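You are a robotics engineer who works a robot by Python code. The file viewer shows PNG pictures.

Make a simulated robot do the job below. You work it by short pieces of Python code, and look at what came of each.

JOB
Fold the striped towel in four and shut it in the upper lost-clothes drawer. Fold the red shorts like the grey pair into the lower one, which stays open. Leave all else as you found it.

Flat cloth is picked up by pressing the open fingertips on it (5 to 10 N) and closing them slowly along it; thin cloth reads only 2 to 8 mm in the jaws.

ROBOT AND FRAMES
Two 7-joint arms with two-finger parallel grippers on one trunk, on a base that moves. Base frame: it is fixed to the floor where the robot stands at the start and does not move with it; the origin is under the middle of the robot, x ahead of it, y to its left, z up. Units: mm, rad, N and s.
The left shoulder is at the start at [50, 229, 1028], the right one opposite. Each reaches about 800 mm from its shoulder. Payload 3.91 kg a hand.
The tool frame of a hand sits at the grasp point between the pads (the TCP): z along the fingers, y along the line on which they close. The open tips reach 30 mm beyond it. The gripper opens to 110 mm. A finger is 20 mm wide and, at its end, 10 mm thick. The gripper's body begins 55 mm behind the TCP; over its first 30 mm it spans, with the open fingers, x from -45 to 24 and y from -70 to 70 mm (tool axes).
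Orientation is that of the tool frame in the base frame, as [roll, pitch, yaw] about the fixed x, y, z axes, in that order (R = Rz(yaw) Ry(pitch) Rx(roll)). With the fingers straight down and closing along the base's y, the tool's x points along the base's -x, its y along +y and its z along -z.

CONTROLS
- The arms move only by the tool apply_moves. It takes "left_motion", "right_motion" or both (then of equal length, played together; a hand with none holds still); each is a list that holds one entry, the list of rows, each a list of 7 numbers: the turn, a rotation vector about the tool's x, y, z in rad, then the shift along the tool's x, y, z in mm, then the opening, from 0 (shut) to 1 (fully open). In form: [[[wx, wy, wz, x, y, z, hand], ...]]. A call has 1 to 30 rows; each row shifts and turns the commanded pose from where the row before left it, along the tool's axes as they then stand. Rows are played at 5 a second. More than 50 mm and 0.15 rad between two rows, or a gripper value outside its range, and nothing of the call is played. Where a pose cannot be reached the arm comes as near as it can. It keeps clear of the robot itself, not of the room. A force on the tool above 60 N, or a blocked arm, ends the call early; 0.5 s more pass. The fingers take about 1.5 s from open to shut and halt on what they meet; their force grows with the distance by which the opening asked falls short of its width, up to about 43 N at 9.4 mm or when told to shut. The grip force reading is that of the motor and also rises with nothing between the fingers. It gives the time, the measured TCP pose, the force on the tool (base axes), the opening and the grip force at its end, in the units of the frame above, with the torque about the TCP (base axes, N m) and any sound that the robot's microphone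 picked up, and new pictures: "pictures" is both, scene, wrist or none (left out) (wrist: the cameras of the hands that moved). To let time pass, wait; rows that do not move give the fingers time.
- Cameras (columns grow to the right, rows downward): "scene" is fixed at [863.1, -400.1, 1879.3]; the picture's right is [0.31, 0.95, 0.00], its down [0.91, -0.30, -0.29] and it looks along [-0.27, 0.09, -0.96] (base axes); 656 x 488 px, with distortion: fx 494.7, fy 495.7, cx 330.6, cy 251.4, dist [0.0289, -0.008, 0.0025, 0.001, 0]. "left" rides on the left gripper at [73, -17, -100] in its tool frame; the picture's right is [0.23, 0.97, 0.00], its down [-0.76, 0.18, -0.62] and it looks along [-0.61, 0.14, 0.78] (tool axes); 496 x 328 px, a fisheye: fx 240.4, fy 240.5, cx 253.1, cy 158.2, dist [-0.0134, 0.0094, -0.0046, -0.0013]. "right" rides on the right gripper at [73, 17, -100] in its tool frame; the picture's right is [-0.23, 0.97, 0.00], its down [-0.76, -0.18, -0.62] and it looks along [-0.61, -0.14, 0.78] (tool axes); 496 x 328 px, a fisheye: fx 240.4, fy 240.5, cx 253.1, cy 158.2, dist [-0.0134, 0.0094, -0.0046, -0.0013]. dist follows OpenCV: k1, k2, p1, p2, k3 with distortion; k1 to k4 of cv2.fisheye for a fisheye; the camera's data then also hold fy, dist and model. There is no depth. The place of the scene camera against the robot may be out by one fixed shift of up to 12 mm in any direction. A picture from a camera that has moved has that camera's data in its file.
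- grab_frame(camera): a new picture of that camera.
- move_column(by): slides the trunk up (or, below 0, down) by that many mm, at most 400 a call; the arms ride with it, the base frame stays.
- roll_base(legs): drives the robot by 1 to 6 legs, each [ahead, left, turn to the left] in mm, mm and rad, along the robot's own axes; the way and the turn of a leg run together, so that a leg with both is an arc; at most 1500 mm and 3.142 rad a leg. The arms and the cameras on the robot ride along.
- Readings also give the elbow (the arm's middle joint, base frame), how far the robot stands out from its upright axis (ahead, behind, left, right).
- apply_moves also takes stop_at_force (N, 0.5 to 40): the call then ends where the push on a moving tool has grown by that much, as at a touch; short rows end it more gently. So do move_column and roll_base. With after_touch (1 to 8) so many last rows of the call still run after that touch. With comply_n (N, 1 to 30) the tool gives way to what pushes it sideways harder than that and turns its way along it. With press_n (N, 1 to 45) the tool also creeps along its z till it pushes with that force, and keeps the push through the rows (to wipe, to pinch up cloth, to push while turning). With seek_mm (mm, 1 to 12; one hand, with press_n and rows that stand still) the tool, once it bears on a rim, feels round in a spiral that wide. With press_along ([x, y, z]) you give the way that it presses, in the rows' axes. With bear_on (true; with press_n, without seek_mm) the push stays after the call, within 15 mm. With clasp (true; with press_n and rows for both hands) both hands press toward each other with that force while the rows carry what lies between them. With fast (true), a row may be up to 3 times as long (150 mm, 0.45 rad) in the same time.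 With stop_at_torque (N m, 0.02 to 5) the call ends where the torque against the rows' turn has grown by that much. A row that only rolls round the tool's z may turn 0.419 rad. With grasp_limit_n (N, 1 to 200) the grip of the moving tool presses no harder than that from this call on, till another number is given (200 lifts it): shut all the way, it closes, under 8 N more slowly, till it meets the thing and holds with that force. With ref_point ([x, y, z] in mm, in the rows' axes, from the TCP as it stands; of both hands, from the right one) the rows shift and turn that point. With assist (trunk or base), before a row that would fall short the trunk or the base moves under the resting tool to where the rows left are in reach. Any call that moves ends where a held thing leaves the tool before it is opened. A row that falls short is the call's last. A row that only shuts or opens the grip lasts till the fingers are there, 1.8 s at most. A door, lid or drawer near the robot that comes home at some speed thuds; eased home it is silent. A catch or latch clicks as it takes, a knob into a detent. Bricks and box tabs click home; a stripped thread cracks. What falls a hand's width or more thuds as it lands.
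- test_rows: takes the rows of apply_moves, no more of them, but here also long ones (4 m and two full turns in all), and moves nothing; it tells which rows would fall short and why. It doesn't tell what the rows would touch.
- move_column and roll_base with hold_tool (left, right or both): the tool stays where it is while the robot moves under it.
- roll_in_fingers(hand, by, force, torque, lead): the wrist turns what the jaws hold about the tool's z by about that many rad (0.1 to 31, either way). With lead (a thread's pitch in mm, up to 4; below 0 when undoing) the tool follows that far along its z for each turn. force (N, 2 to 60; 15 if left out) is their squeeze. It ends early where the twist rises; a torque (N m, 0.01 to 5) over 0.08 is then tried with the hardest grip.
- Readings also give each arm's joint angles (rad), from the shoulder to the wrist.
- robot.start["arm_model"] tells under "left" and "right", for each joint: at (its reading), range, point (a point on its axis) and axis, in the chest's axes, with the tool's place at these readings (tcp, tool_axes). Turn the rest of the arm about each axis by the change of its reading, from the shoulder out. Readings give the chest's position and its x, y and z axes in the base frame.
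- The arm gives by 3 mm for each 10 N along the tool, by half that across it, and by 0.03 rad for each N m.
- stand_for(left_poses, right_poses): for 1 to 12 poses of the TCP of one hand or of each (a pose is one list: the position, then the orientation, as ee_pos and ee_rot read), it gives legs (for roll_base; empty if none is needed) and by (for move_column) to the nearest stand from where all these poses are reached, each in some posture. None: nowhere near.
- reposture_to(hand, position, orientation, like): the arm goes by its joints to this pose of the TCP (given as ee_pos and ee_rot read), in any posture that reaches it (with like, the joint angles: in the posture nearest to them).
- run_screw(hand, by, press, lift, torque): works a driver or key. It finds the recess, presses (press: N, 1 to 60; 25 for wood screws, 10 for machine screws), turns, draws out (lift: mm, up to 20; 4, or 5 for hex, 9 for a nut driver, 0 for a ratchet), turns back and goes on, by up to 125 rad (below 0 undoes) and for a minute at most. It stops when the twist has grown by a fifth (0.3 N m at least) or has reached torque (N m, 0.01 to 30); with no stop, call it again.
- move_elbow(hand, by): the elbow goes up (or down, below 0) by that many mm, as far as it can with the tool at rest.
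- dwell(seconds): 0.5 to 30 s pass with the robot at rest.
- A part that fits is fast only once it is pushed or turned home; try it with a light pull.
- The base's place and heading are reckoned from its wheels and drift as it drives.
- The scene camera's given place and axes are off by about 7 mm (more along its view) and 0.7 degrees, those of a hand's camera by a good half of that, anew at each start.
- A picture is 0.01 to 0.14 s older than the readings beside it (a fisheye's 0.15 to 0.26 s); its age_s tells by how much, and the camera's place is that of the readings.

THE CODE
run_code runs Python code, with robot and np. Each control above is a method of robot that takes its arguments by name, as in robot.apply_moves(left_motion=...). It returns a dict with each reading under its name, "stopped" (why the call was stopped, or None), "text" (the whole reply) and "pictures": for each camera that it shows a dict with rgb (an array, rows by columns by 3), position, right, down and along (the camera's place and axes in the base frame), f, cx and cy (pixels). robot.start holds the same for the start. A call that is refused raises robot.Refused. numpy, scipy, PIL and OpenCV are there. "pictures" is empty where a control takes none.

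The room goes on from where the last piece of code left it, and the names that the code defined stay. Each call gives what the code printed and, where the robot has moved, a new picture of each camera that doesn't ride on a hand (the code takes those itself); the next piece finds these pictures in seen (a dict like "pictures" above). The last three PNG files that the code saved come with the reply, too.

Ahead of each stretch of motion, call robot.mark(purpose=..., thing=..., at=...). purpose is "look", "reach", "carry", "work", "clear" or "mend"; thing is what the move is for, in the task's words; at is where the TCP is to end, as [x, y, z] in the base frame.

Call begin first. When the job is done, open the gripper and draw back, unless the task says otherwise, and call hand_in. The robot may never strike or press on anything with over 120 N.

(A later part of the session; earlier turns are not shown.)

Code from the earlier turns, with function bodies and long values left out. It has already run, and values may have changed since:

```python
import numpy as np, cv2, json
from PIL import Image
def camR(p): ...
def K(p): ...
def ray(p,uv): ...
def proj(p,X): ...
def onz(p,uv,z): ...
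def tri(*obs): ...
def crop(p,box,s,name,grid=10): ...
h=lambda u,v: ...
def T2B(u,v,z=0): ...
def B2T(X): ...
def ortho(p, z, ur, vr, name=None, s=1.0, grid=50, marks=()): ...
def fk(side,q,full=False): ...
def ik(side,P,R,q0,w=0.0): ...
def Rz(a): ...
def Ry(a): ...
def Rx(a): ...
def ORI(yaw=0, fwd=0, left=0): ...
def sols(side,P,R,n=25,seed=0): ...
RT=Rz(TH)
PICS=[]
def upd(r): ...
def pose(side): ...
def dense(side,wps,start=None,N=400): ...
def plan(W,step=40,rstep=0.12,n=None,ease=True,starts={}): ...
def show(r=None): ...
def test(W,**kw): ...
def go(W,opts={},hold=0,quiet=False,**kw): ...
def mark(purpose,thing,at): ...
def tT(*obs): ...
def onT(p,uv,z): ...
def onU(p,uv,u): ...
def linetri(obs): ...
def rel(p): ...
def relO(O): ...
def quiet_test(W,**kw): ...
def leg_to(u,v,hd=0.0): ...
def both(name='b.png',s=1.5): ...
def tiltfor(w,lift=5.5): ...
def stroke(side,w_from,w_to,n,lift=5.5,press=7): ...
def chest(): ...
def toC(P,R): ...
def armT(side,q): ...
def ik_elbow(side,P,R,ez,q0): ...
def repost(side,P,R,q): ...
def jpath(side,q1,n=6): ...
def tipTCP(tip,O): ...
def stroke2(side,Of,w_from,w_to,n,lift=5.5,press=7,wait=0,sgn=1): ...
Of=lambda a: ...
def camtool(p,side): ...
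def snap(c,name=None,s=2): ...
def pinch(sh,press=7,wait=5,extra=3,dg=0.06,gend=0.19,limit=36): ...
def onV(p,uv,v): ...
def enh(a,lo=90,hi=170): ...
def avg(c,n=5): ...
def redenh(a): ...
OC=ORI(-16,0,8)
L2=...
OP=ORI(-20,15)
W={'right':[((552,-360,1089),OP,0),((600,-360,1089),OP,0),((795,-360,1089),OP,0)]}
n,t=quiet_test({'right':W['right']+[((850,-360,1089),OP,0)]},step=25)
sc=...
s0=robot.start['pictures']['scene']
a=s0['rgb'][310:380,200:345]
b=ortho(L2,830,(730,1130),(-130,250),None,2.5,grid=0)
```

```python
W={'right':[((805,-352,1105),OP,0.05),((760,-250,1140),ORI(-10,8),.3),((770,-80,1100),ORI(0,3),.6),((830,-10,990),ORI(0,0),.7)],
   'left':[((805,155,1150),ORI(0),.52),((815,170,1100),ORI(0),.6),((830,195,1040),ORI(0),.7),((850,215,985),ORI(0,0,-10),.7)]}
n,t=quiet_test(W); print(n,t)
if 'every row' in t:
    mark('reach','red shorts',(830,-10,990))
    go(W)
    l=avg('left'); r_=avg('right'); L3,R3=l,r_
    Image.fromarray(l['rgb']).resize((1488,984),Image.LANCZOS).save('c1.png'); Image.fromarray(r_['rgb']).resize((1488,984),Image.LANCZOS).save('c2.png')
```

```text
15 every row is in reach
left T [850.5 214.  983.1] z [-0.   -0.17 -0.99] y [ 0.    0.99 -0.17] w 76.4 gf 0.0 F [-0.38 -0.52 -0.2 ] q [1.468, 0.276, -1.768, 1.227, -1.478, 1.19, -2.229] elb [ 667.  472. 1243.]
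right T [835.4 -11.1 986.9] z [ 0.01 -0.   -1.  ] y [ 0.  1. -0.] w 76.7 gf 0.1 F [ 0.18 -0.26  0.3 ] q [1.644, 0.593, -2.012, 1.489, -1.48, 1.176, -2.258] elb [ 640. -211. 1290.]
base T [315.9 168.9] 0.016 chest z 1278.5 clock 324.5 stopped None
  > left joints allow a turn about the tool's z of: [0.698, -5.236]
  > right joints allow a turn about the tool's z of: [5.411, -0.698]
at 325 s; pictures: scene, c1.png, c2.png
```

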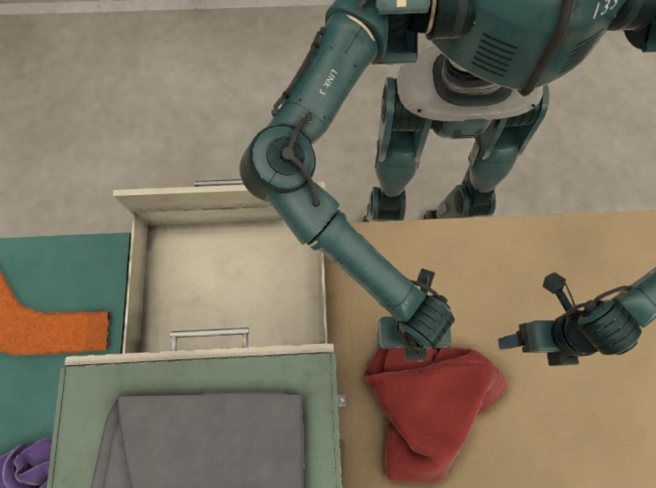

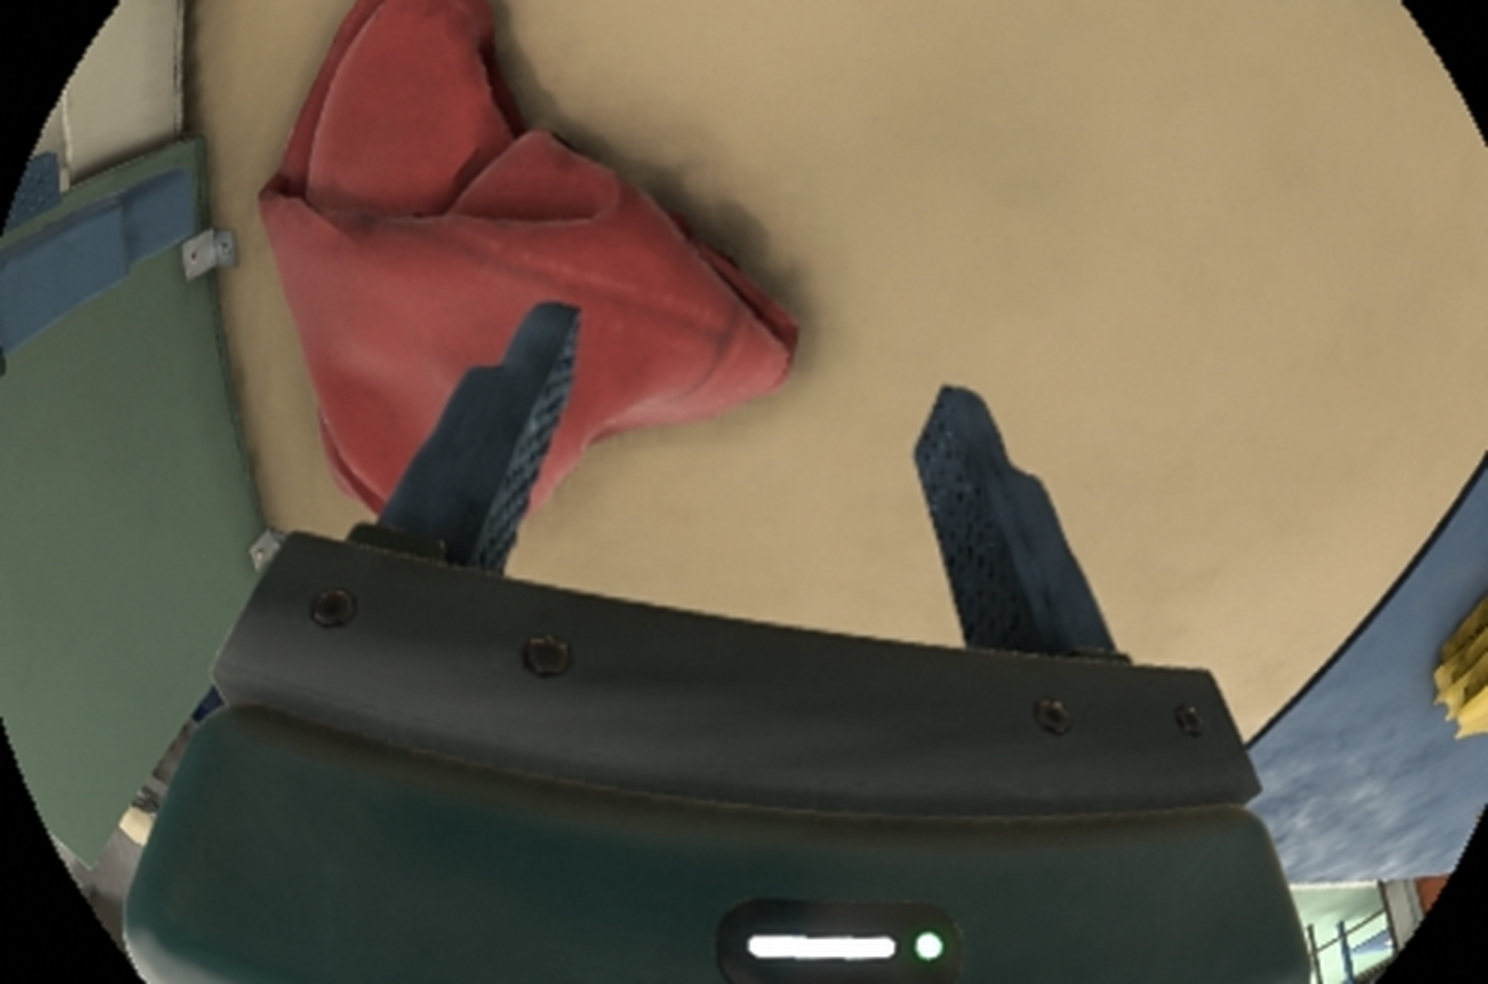

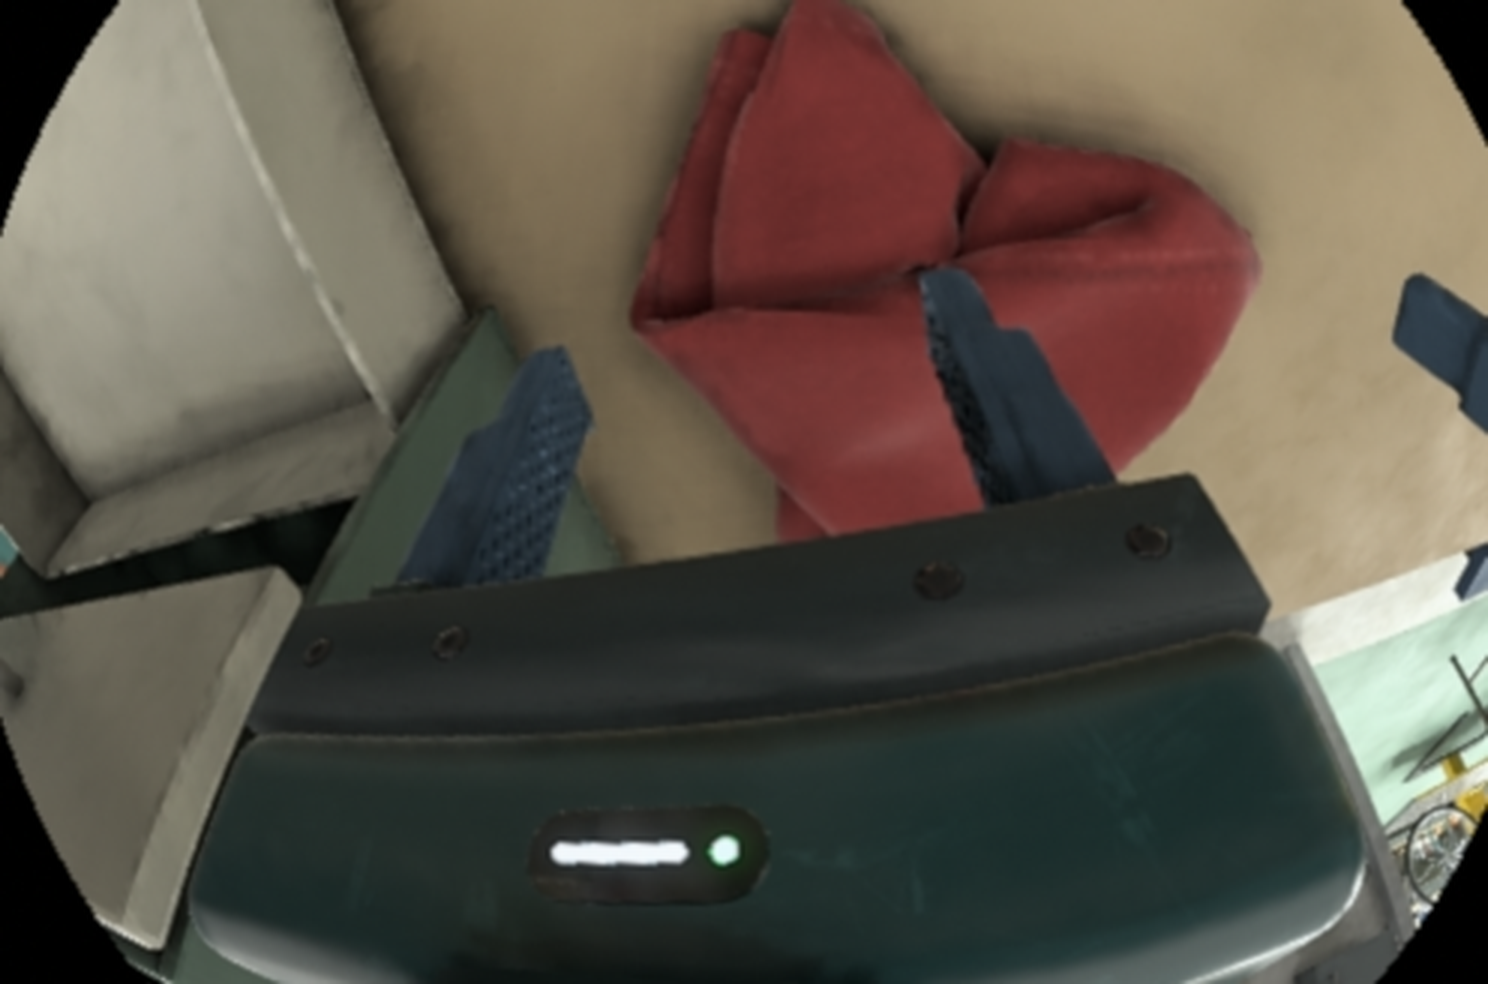

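```python
def detail(a,sig=9,gain=5):
    a=a.astype(np.float32); g=a[...,0]*.6+a[...,1]*.9; m=((a[...,0]>1.45*a[...,1])&(a[...,0]>50)).astype(np.float32)
    lo=cv2.GaussianBlur(g*m,(0,0),sig)/(cv2.GaussianBlur(m,(0,0),sig)+1e-3)
    o=np.clip(128+gain*100*(g-lo)/(lo+1),0,255)*.75+.25*np.clip((g-60)*2,0,255)
    return np.where(m[...,None]>0,np.stack([o,o,o],-1),a*.6).astype(np.uint8)
def dcrop(p,box,s,name,sig=5,gain=7):
    q=dict(p); q['rgb']=detail(p['rgb'],sig,gain); crop(q,box,s,name)
L3=avg('left',10); R3=avg('right',10)
dcrop(L3,(75,0,280,180),7,'c1.png'); dcrop(R3,(200,0,430,185),6,'c2.png')
```

```text
at 325 s; pictures: c1.png, c2.png
```

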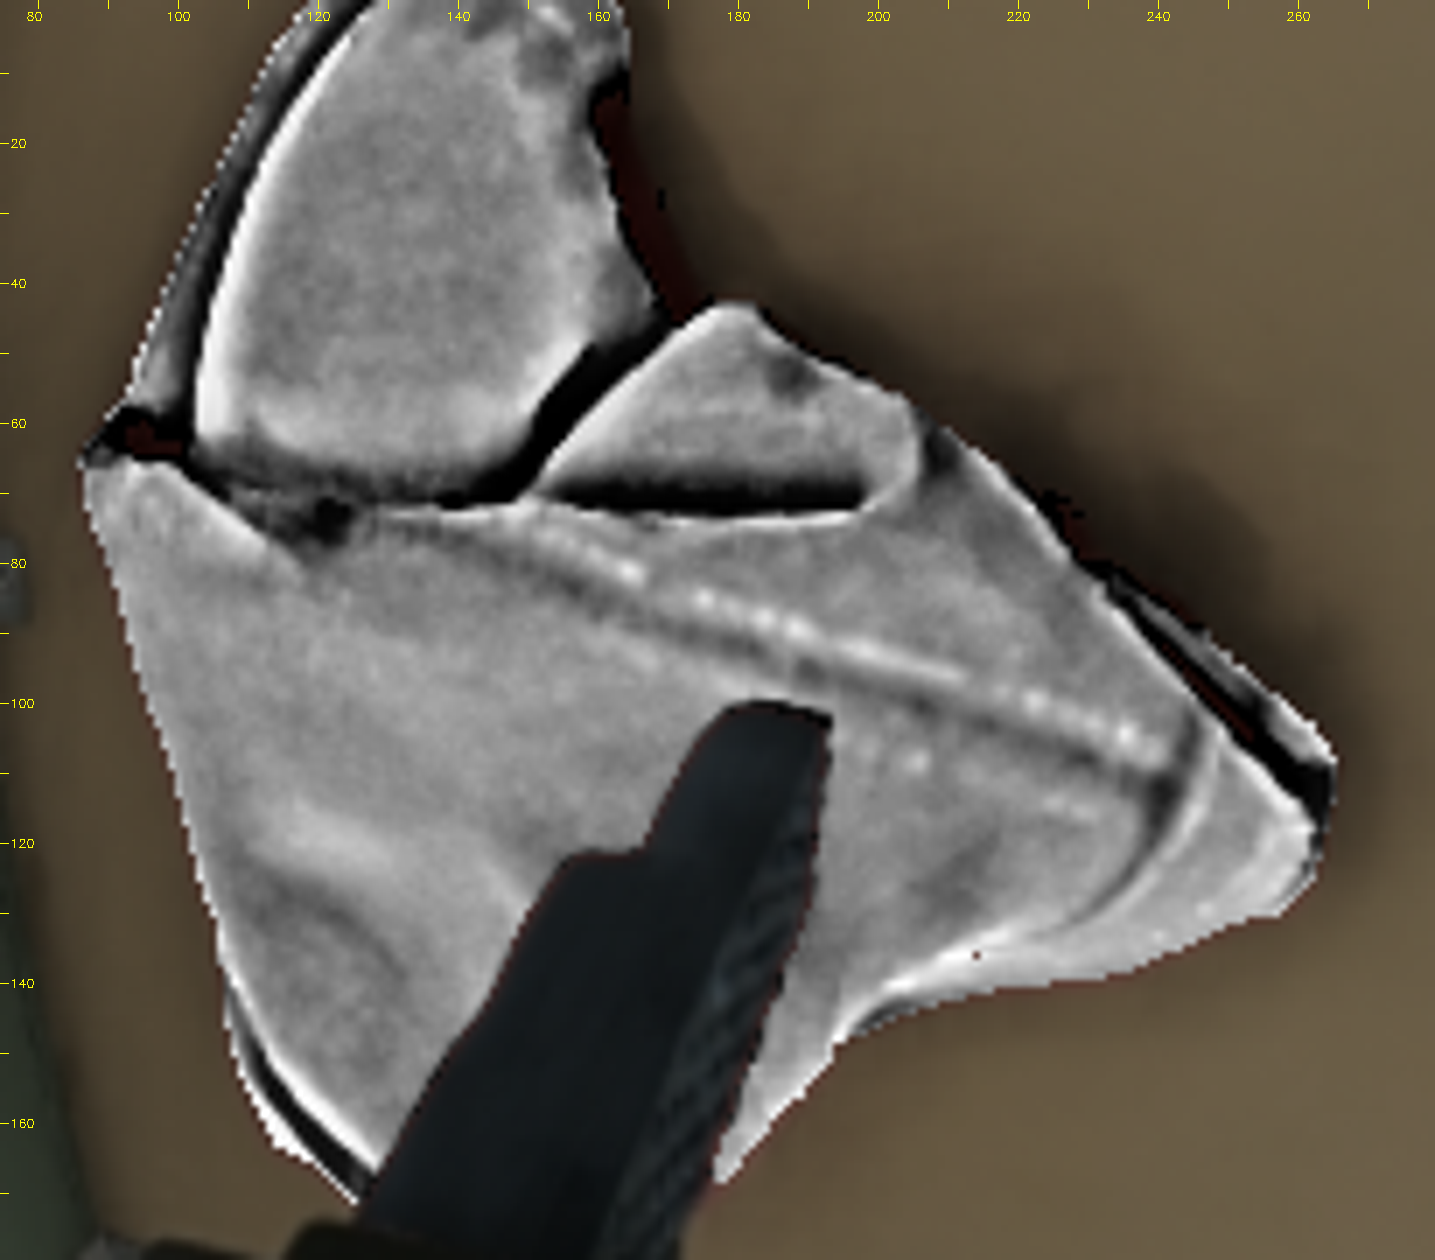

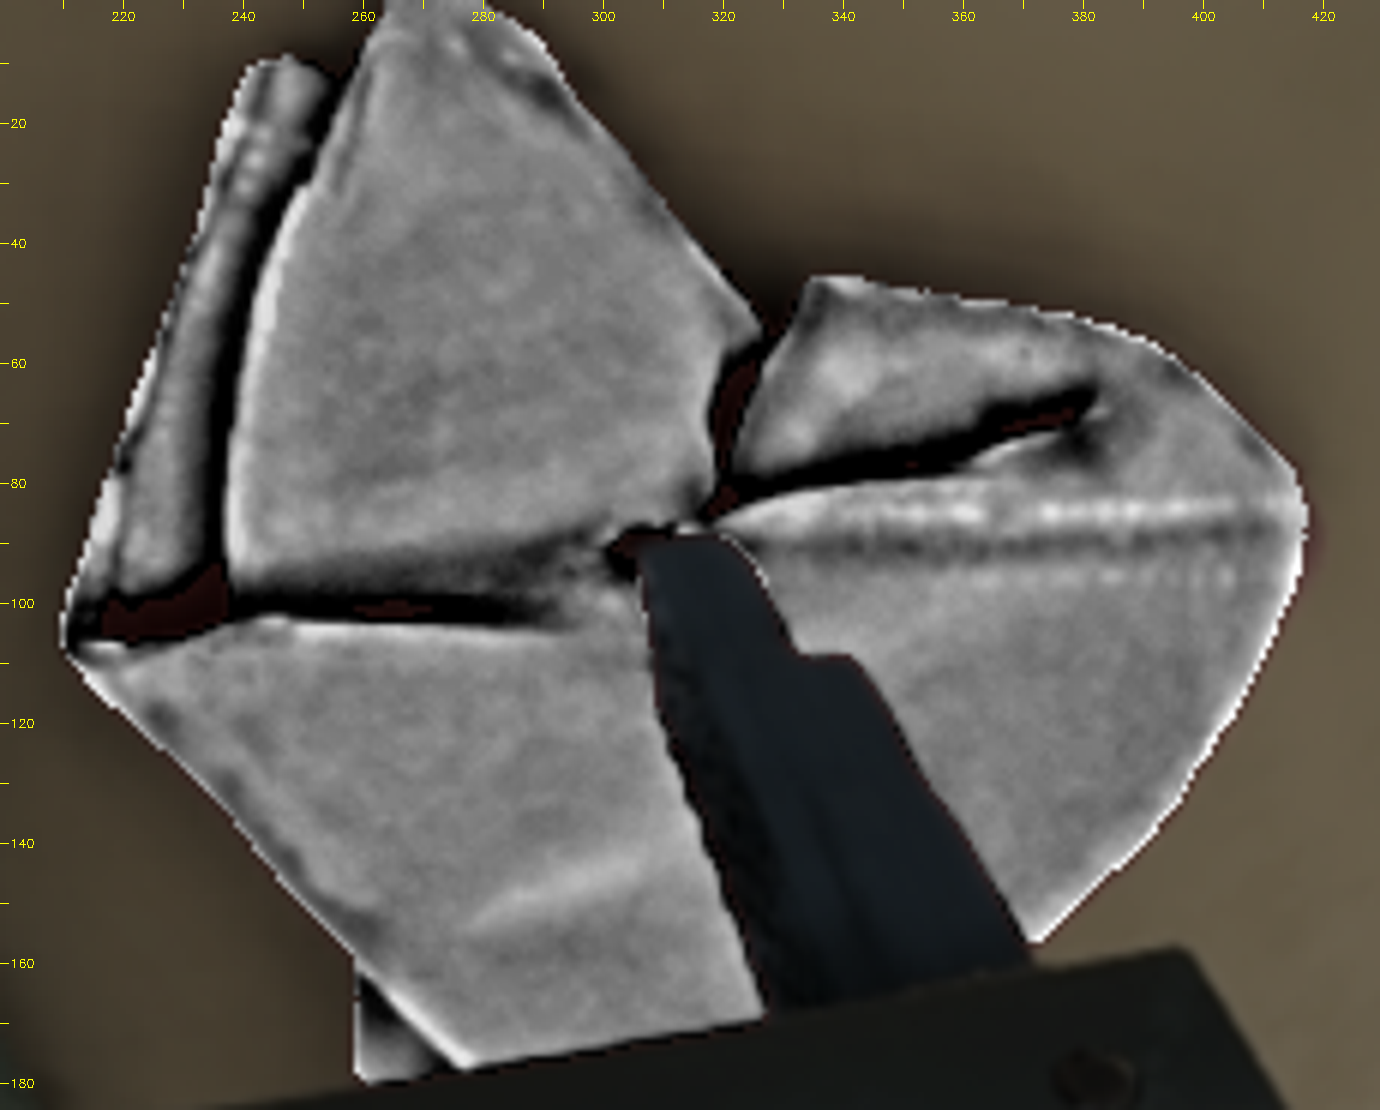

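```python
sc=avg('scene',10); SC3=sc
dcrop(sc,(440,335,515,420),12,'c1.png',sig=3); dcrop(L2,(200,50,280,130),12,'c2.png',sig=3); crop(L3,(195,55,275,150),12,'c3.png')
```

```text
at 325 s; pictures: c1.png, c2.png, c3.png
```

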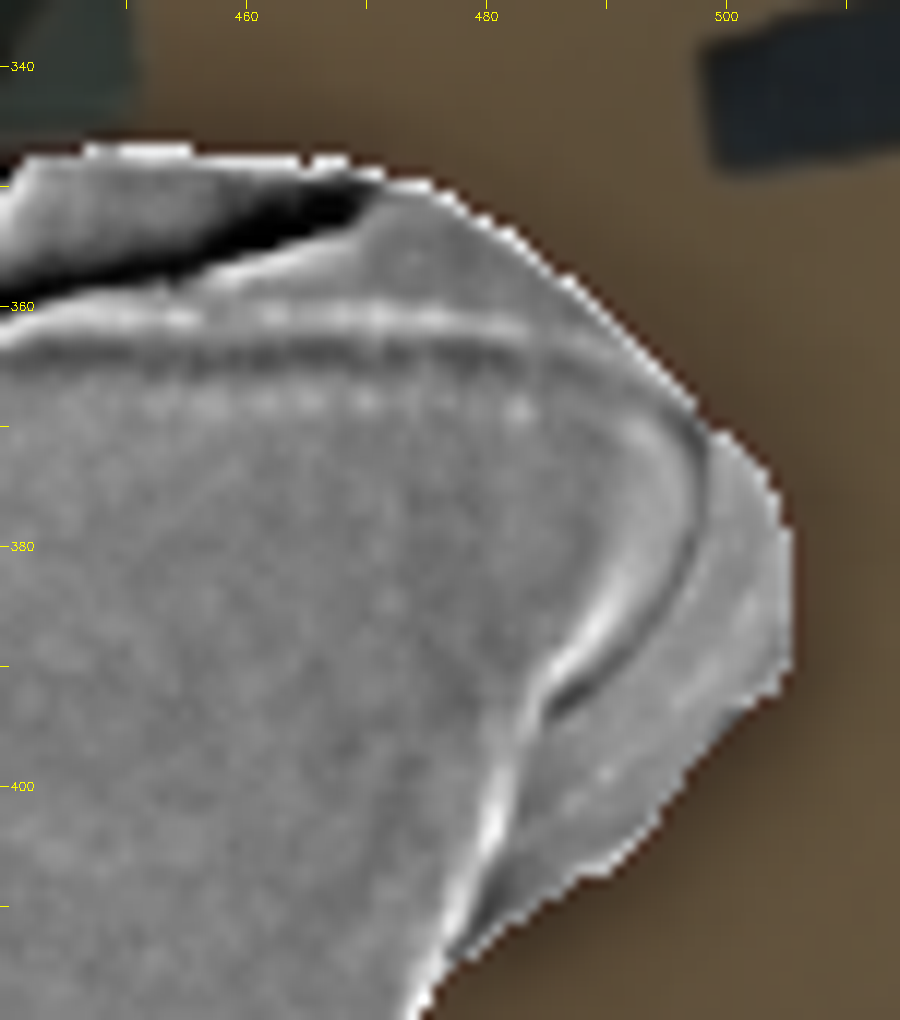

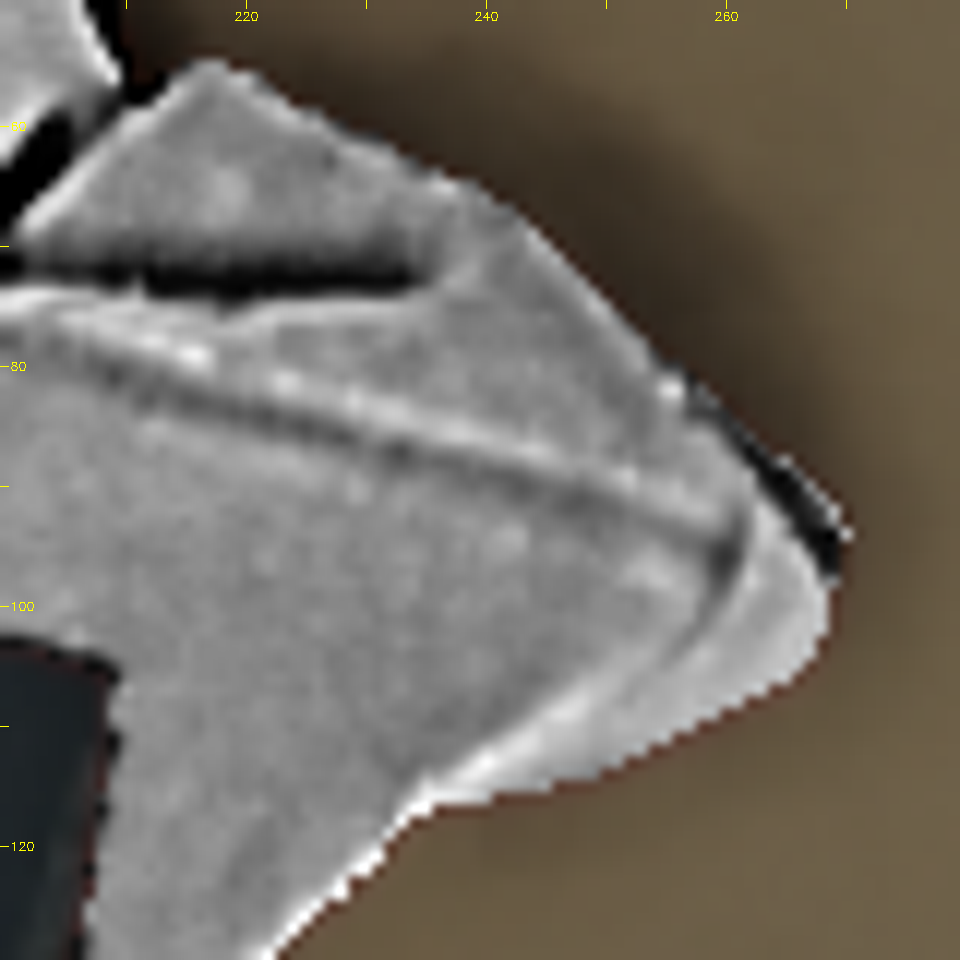

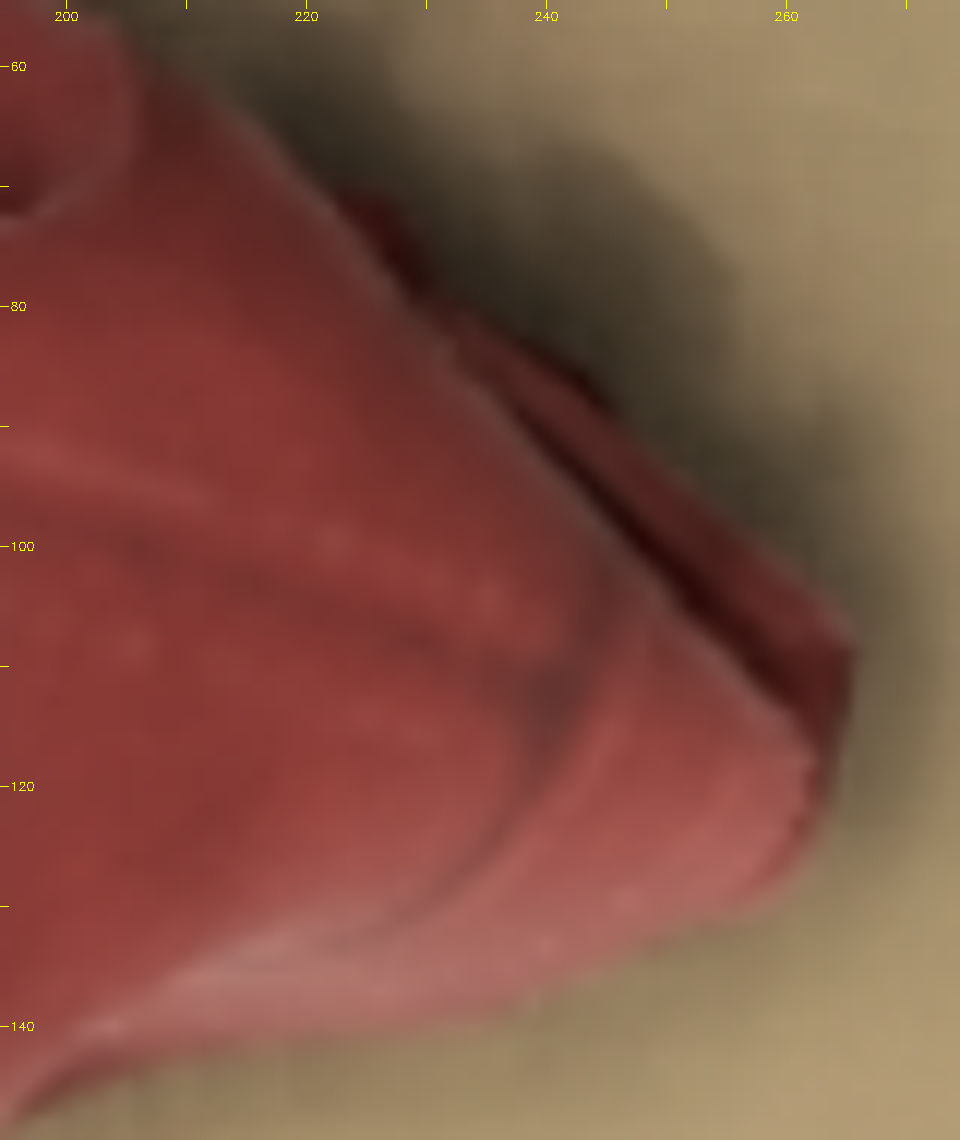

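```python
print('junction',tT((L3,(240,112)),(L2,(259.5,95.8))),tT((L3,(240,112)),(SC3,(497,370))),tT((L3,(240,112)),(R3,(415,88))))
print('band edge tip',tT((L3,(262.5,120)),(L2,(268.5,100))),tT((L3,(258,130)),(SC3,(505,390))))
print('lower tip',tT((L3,(265.5,108)),(L2,(270,93.5))))
print('groove end',tT((L3,(199,70)),(R3,(381,66))),tT((L3,(199,70)),(SC3,(470,351))))
print('corner',tT((L3,(179,43)),(R3,(335,46))))
print('right tip',tT((L3,(86.5,65)),(R3,(210,107))))
print('band far',tT((L3,(195,147)),(SC3,(476,414))))
for uv in [(330,90),(350,90),(380,89),(400,88)]:
    # seam point: match along epipolar to the seam line in L3
    best=[]
    for x in np.arange(140,241,1.0):
        y=np.interp(x,[140,160,190,215,240],[76,86,95,103,112]); X,e=tT((R3,uv),(L3,(x,y))); best.append((e[0],X))
    print(uv,min(best,key=lambda a:a[0]))
```

```text
junction (array([902. , 186.9, 839.8]), [1.4, 1.4]) (array([896.2, 183.6, 842.4]), [4.2, 4.2]) (array([897.1, 187. , 844. ]), [1.1, 1.1])
band edge tip (array([926.3, 213.8, 795.9]), [0.6, 0.6]) (array([935. , 207.5, 803.7]), [4.7, 4.7])
lower tip (array([911.7, 213.5, 790.6]), [1.8, 1.8])
groove end (array([860.9, 133.3, 845.5]), [0.2, 0.2]) (array([857.1, 131.7, 846.8]), [3.7, 3.7])
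corner (array([843. ,  89.6, 809.1]), [1.1, 1.1])
right tip (array([897.7, -84.5, 799.4]), [3.4, 3.4])
band far (array([977.3, 132.2, 825.7]), [1.9, 1.9])
(330, 90) (0.4, array([877.2,  65.4, 857.1]))
(350, 90) (0.0, array([873.6,  83.7, 871. ]))
(380, 89) (0.0, array([865.9, 107.9, 893.3]))
(400, 88) (0.0, array([859. , 121.2, 909.7]))
at 325 s; pictures: none, as the robot has not moved
```

```python
Ss=[p for c,p in PICS if c=='scene']
print(len(Ss))
# find earlier scene pictures at base v=-53 (trunk high) and now
import itertools
def shifted(p,dT):
    q=dict(p); q['position']=np.array(p['position'])-RT@np.array(dT,float); return q
idx=[i for i in range(len(Ss))][-60:]
th=[cv2.resize(Ss[i]['rgb'],(164,122)) for i in idx]
th=[cv2.putText(t.copy(),str(i),(2,115),0,.5,(255,255,0),1) for t,i in zip(th,idx)]
Image.fromarray(np.vstack([np.hstack(th[k:k+10]) for k in range(0,60,10)])).save('c.png')
```

```text
68
at 325 s; pictures: c.png
```

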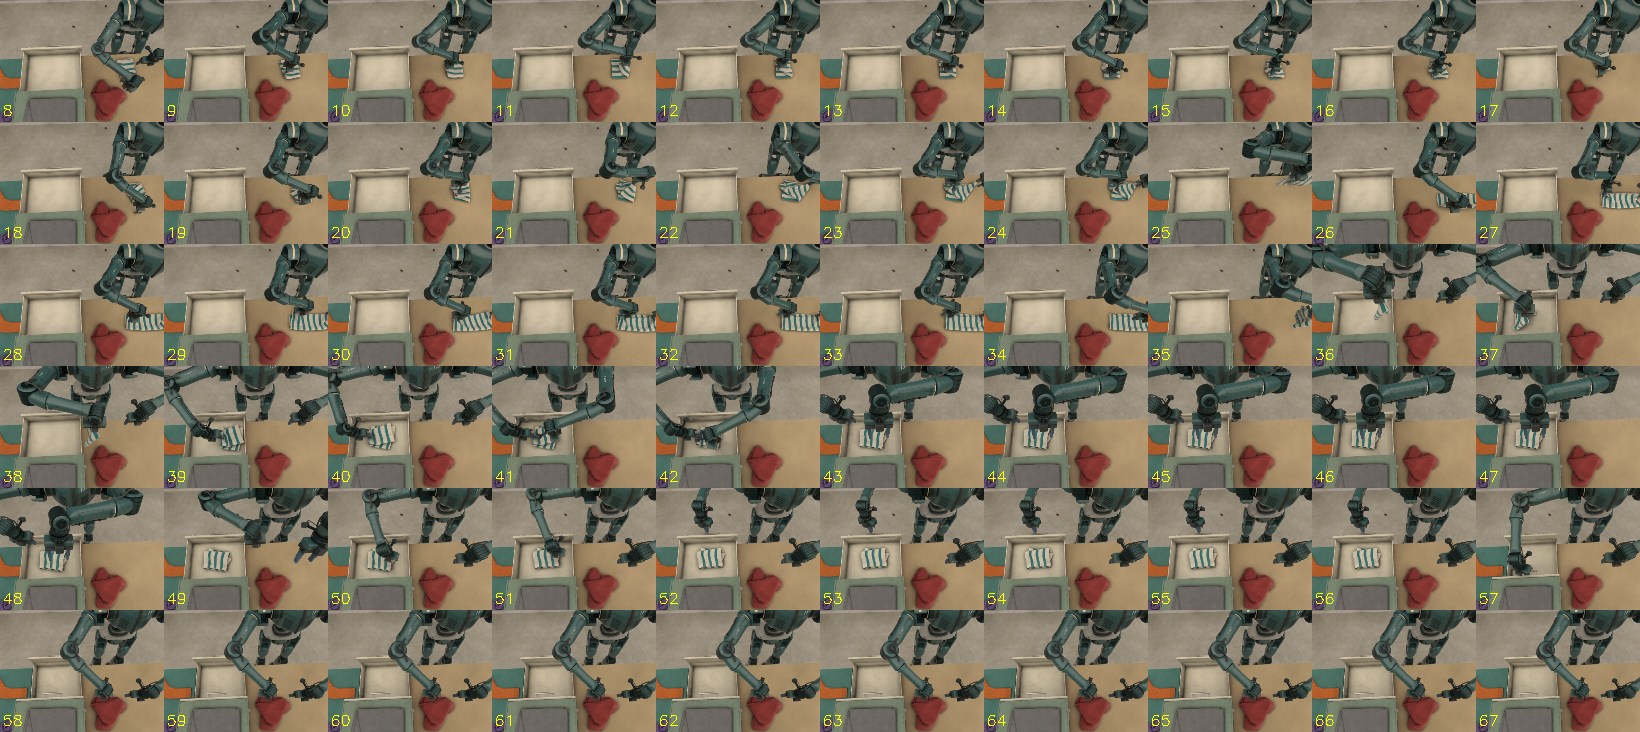

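```python
crop(Ss[41],(200,30,400,240),4,'c1.png'); crop(Ss[57],(355,30,555,240),4,'c2.png'); crop(Ss[33],(400,30,656,260),4,'c3.png')
```

```text
at 325 s; pictures: c1.png, c2.png, c3.png
```

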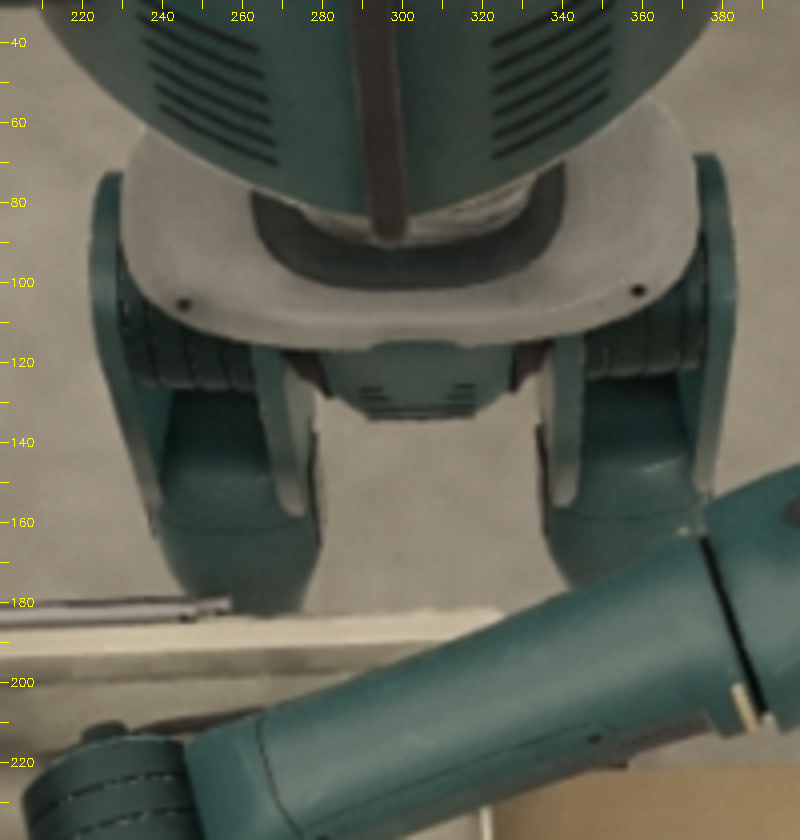

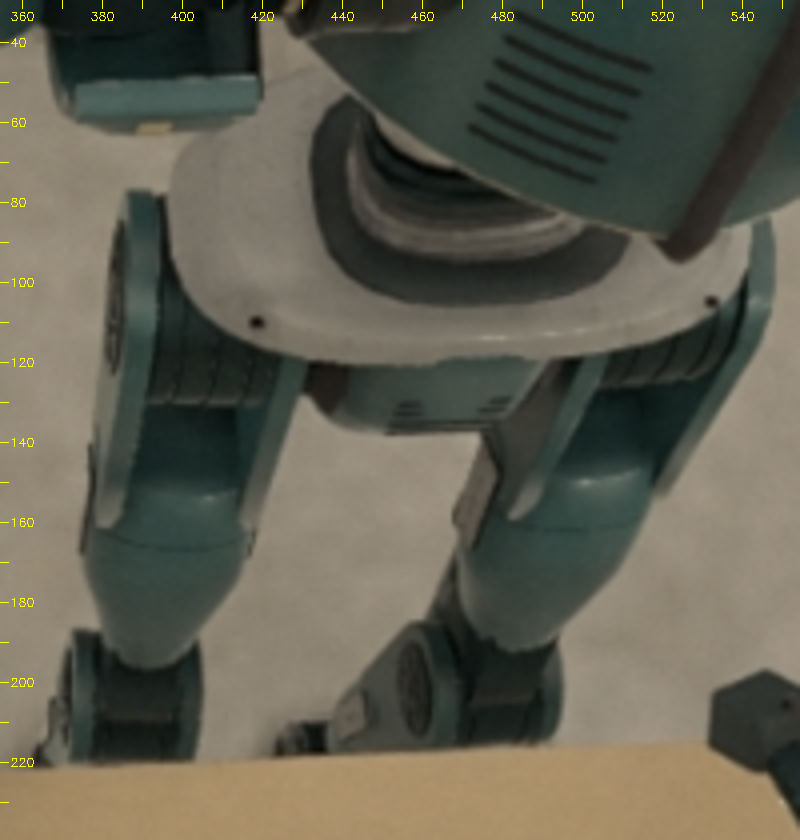

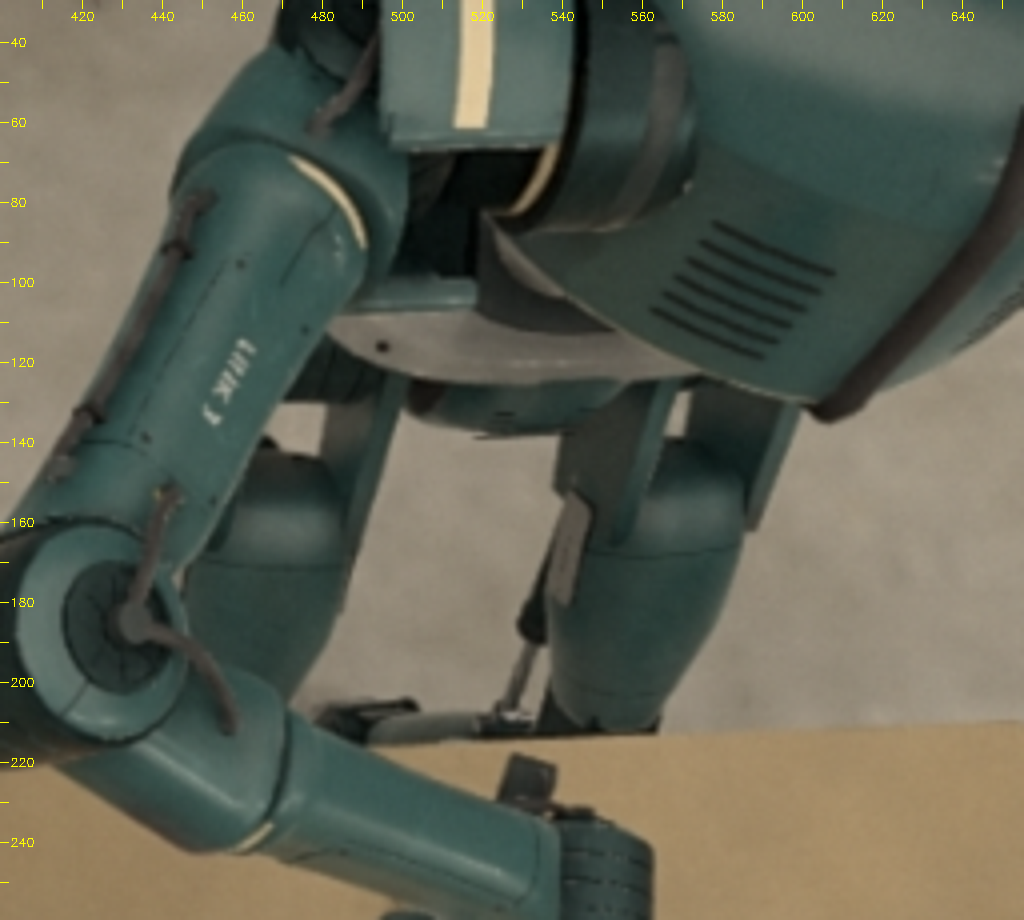

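```python
A=shifted(Ss[41],(293.9,-189.5,0)); B=shifted(Ss[57],(316,168.9,0))
for nm,a,b in [('screw R',(245.5,105.5),(418.5,110)),('screw L',(359,102),(532.5,105)),('plate front',(304,115),(476,119)),('pelvis',(305,134),(464,137.5)),('thigh line R',(257,163),(397,166.5)),('thigh line L',(355,159.5),(496,162)),('chest',(296,89),(524,94))]:
    print(nm,tT((A,a),(B,b)))
C=shifted(Ss[33],(324.5,370.8,0))
print('low trunk: screw',onV(C,(495,116),-115),'thigh line',onV(C,(465,171.5),-105),onV(C,(562,168.5),115),'thigh end',onV(C,(552,212),115))
print('knee',onV(B,(391,196),-105),onV(B,(393,212),-105))
```

```text
screw R (array([  53. , -118.6,  980.1]), [2.7, 2.7])
screw L (array([ 54.7, 117.4, 979.7]), [1.6, 1.6])
plate front (array([ 73.2,   1.6, 967.8]), [2.4, 2.4])
pelvis (array([ 67.5,  -0.4, 881.7]), [2.1, 2.1])
thigh line R (array([  55.9, -130.8,  727.6]), [2.5, 2.5])
thigh line L (array([ 59.9, 120.6, 733.1]), [1.4, 1.4])
chest (array([ 173. ,   -2.4, 1201.7]), [2.3, 2.3])
low trunk: screw [  -5.4 -115.   855.5] thigh line [ -10.1 -105.   551.2] [ 49.9 115.  669.8] thigh end [136.1 115.  572.3]
knee [   6.4 -105.   411.1] [  65.6 -105.   422.4]
at 325 s; pictures: none, as the robot has not moved
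```

```python
mark('reach','red shorts',(912,186,842))
r=upd(robot.roll_base(legs=[leg_to(398,175)])); show(r)
W={'left':[((915,198,950),ORI(35,0,-4),.62),((912,187,915),ORI(55),.58)]}
n,t=quiet_test(W); print(n,t)
print(quiet_test({'left':W['left']+[((912,186,840),ORI(55),.58)]}))
if 'every row' in t:
    go(W)
    L4=avg('left'); R4=avg('right')
    Image.fromarray(L4['rgb']).resize((1488,984),Image.LANCZOS).save('c1.png'); Image.fromarray(R4['rgb']).resize((1488,984),Image.LANCZOS).save('c2.png')
    dcrop(L4,(130,0,380,200),5,'c3.png')
```

```text
left T [907.9 212.1 983.2] z [-0.01 -0.17 -0.99] y [ 0.01  0.99 -0.17] w 76.4 gf 0.0 F [-0.14 -0.25 -0.3 ] q [1.468, 0.276, -1.768, 1.227, -1.478, 1.192, -2.229] elb [ 727.  472. 1244.]
right T [889.8 -13.2 987.1] z [ 0.01 -0.   -1.  ] y [ 0.02  1.   -0.  ] w 76.7 gf 0.1 F [ 0.18 -0.26  0.4 ] q [1.644, 0.595, -2.012, 1.489, -1.482, 1.176, -2.26] elb [ 692. -211. 1290.]
base T [375.5 180. ] 0.003 chest z 1278.4 clock 328.4 stopped stopped in leg 1: the robot was blocked (the scanner: something stands in the base's way); the commanded pose is now the measured one
  > stops so far: 1
  > stopped in leg 1: the robot was blocked (the scanner: something stands in the base's way); the commanded pose is now the measured one
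11 every row is in reach
(13, 'every row is in reach')
left T [912.3 187.4 914.7] z [ 0.  0. -1.] y [-0.82  0.57 -0.  ] w 63.4 gf 0.2 F [ 0.42 -0.4  -0.1 ] q [1.374, 0.042, -1.874, 0.944, -1.555, 1.204, -1.25] elb [ 728.  400. 1212.]
right T [889.8 -13.1 987.1] z [ 0.01 -0.   -1.  ] y [ 0.02  1.   -0.  ] w 76.7 gf 0.0 F [ 0.18 -0.26  0.4 ] q [1.644, 0.595, -2.012, 1.489, -1.482, 1.176, -2.26] elb [ 692. -211. 1290.]
base T [375.5 180. ] 0.003 chest z 1278.4 clock 331.2 stopped None
  > left joints allow a turn about the tool's z of: [1.745, -4.189]
  > stops so far: 1
at 331 s; pictures: scene, c1.png, c2.png, c3.png
```

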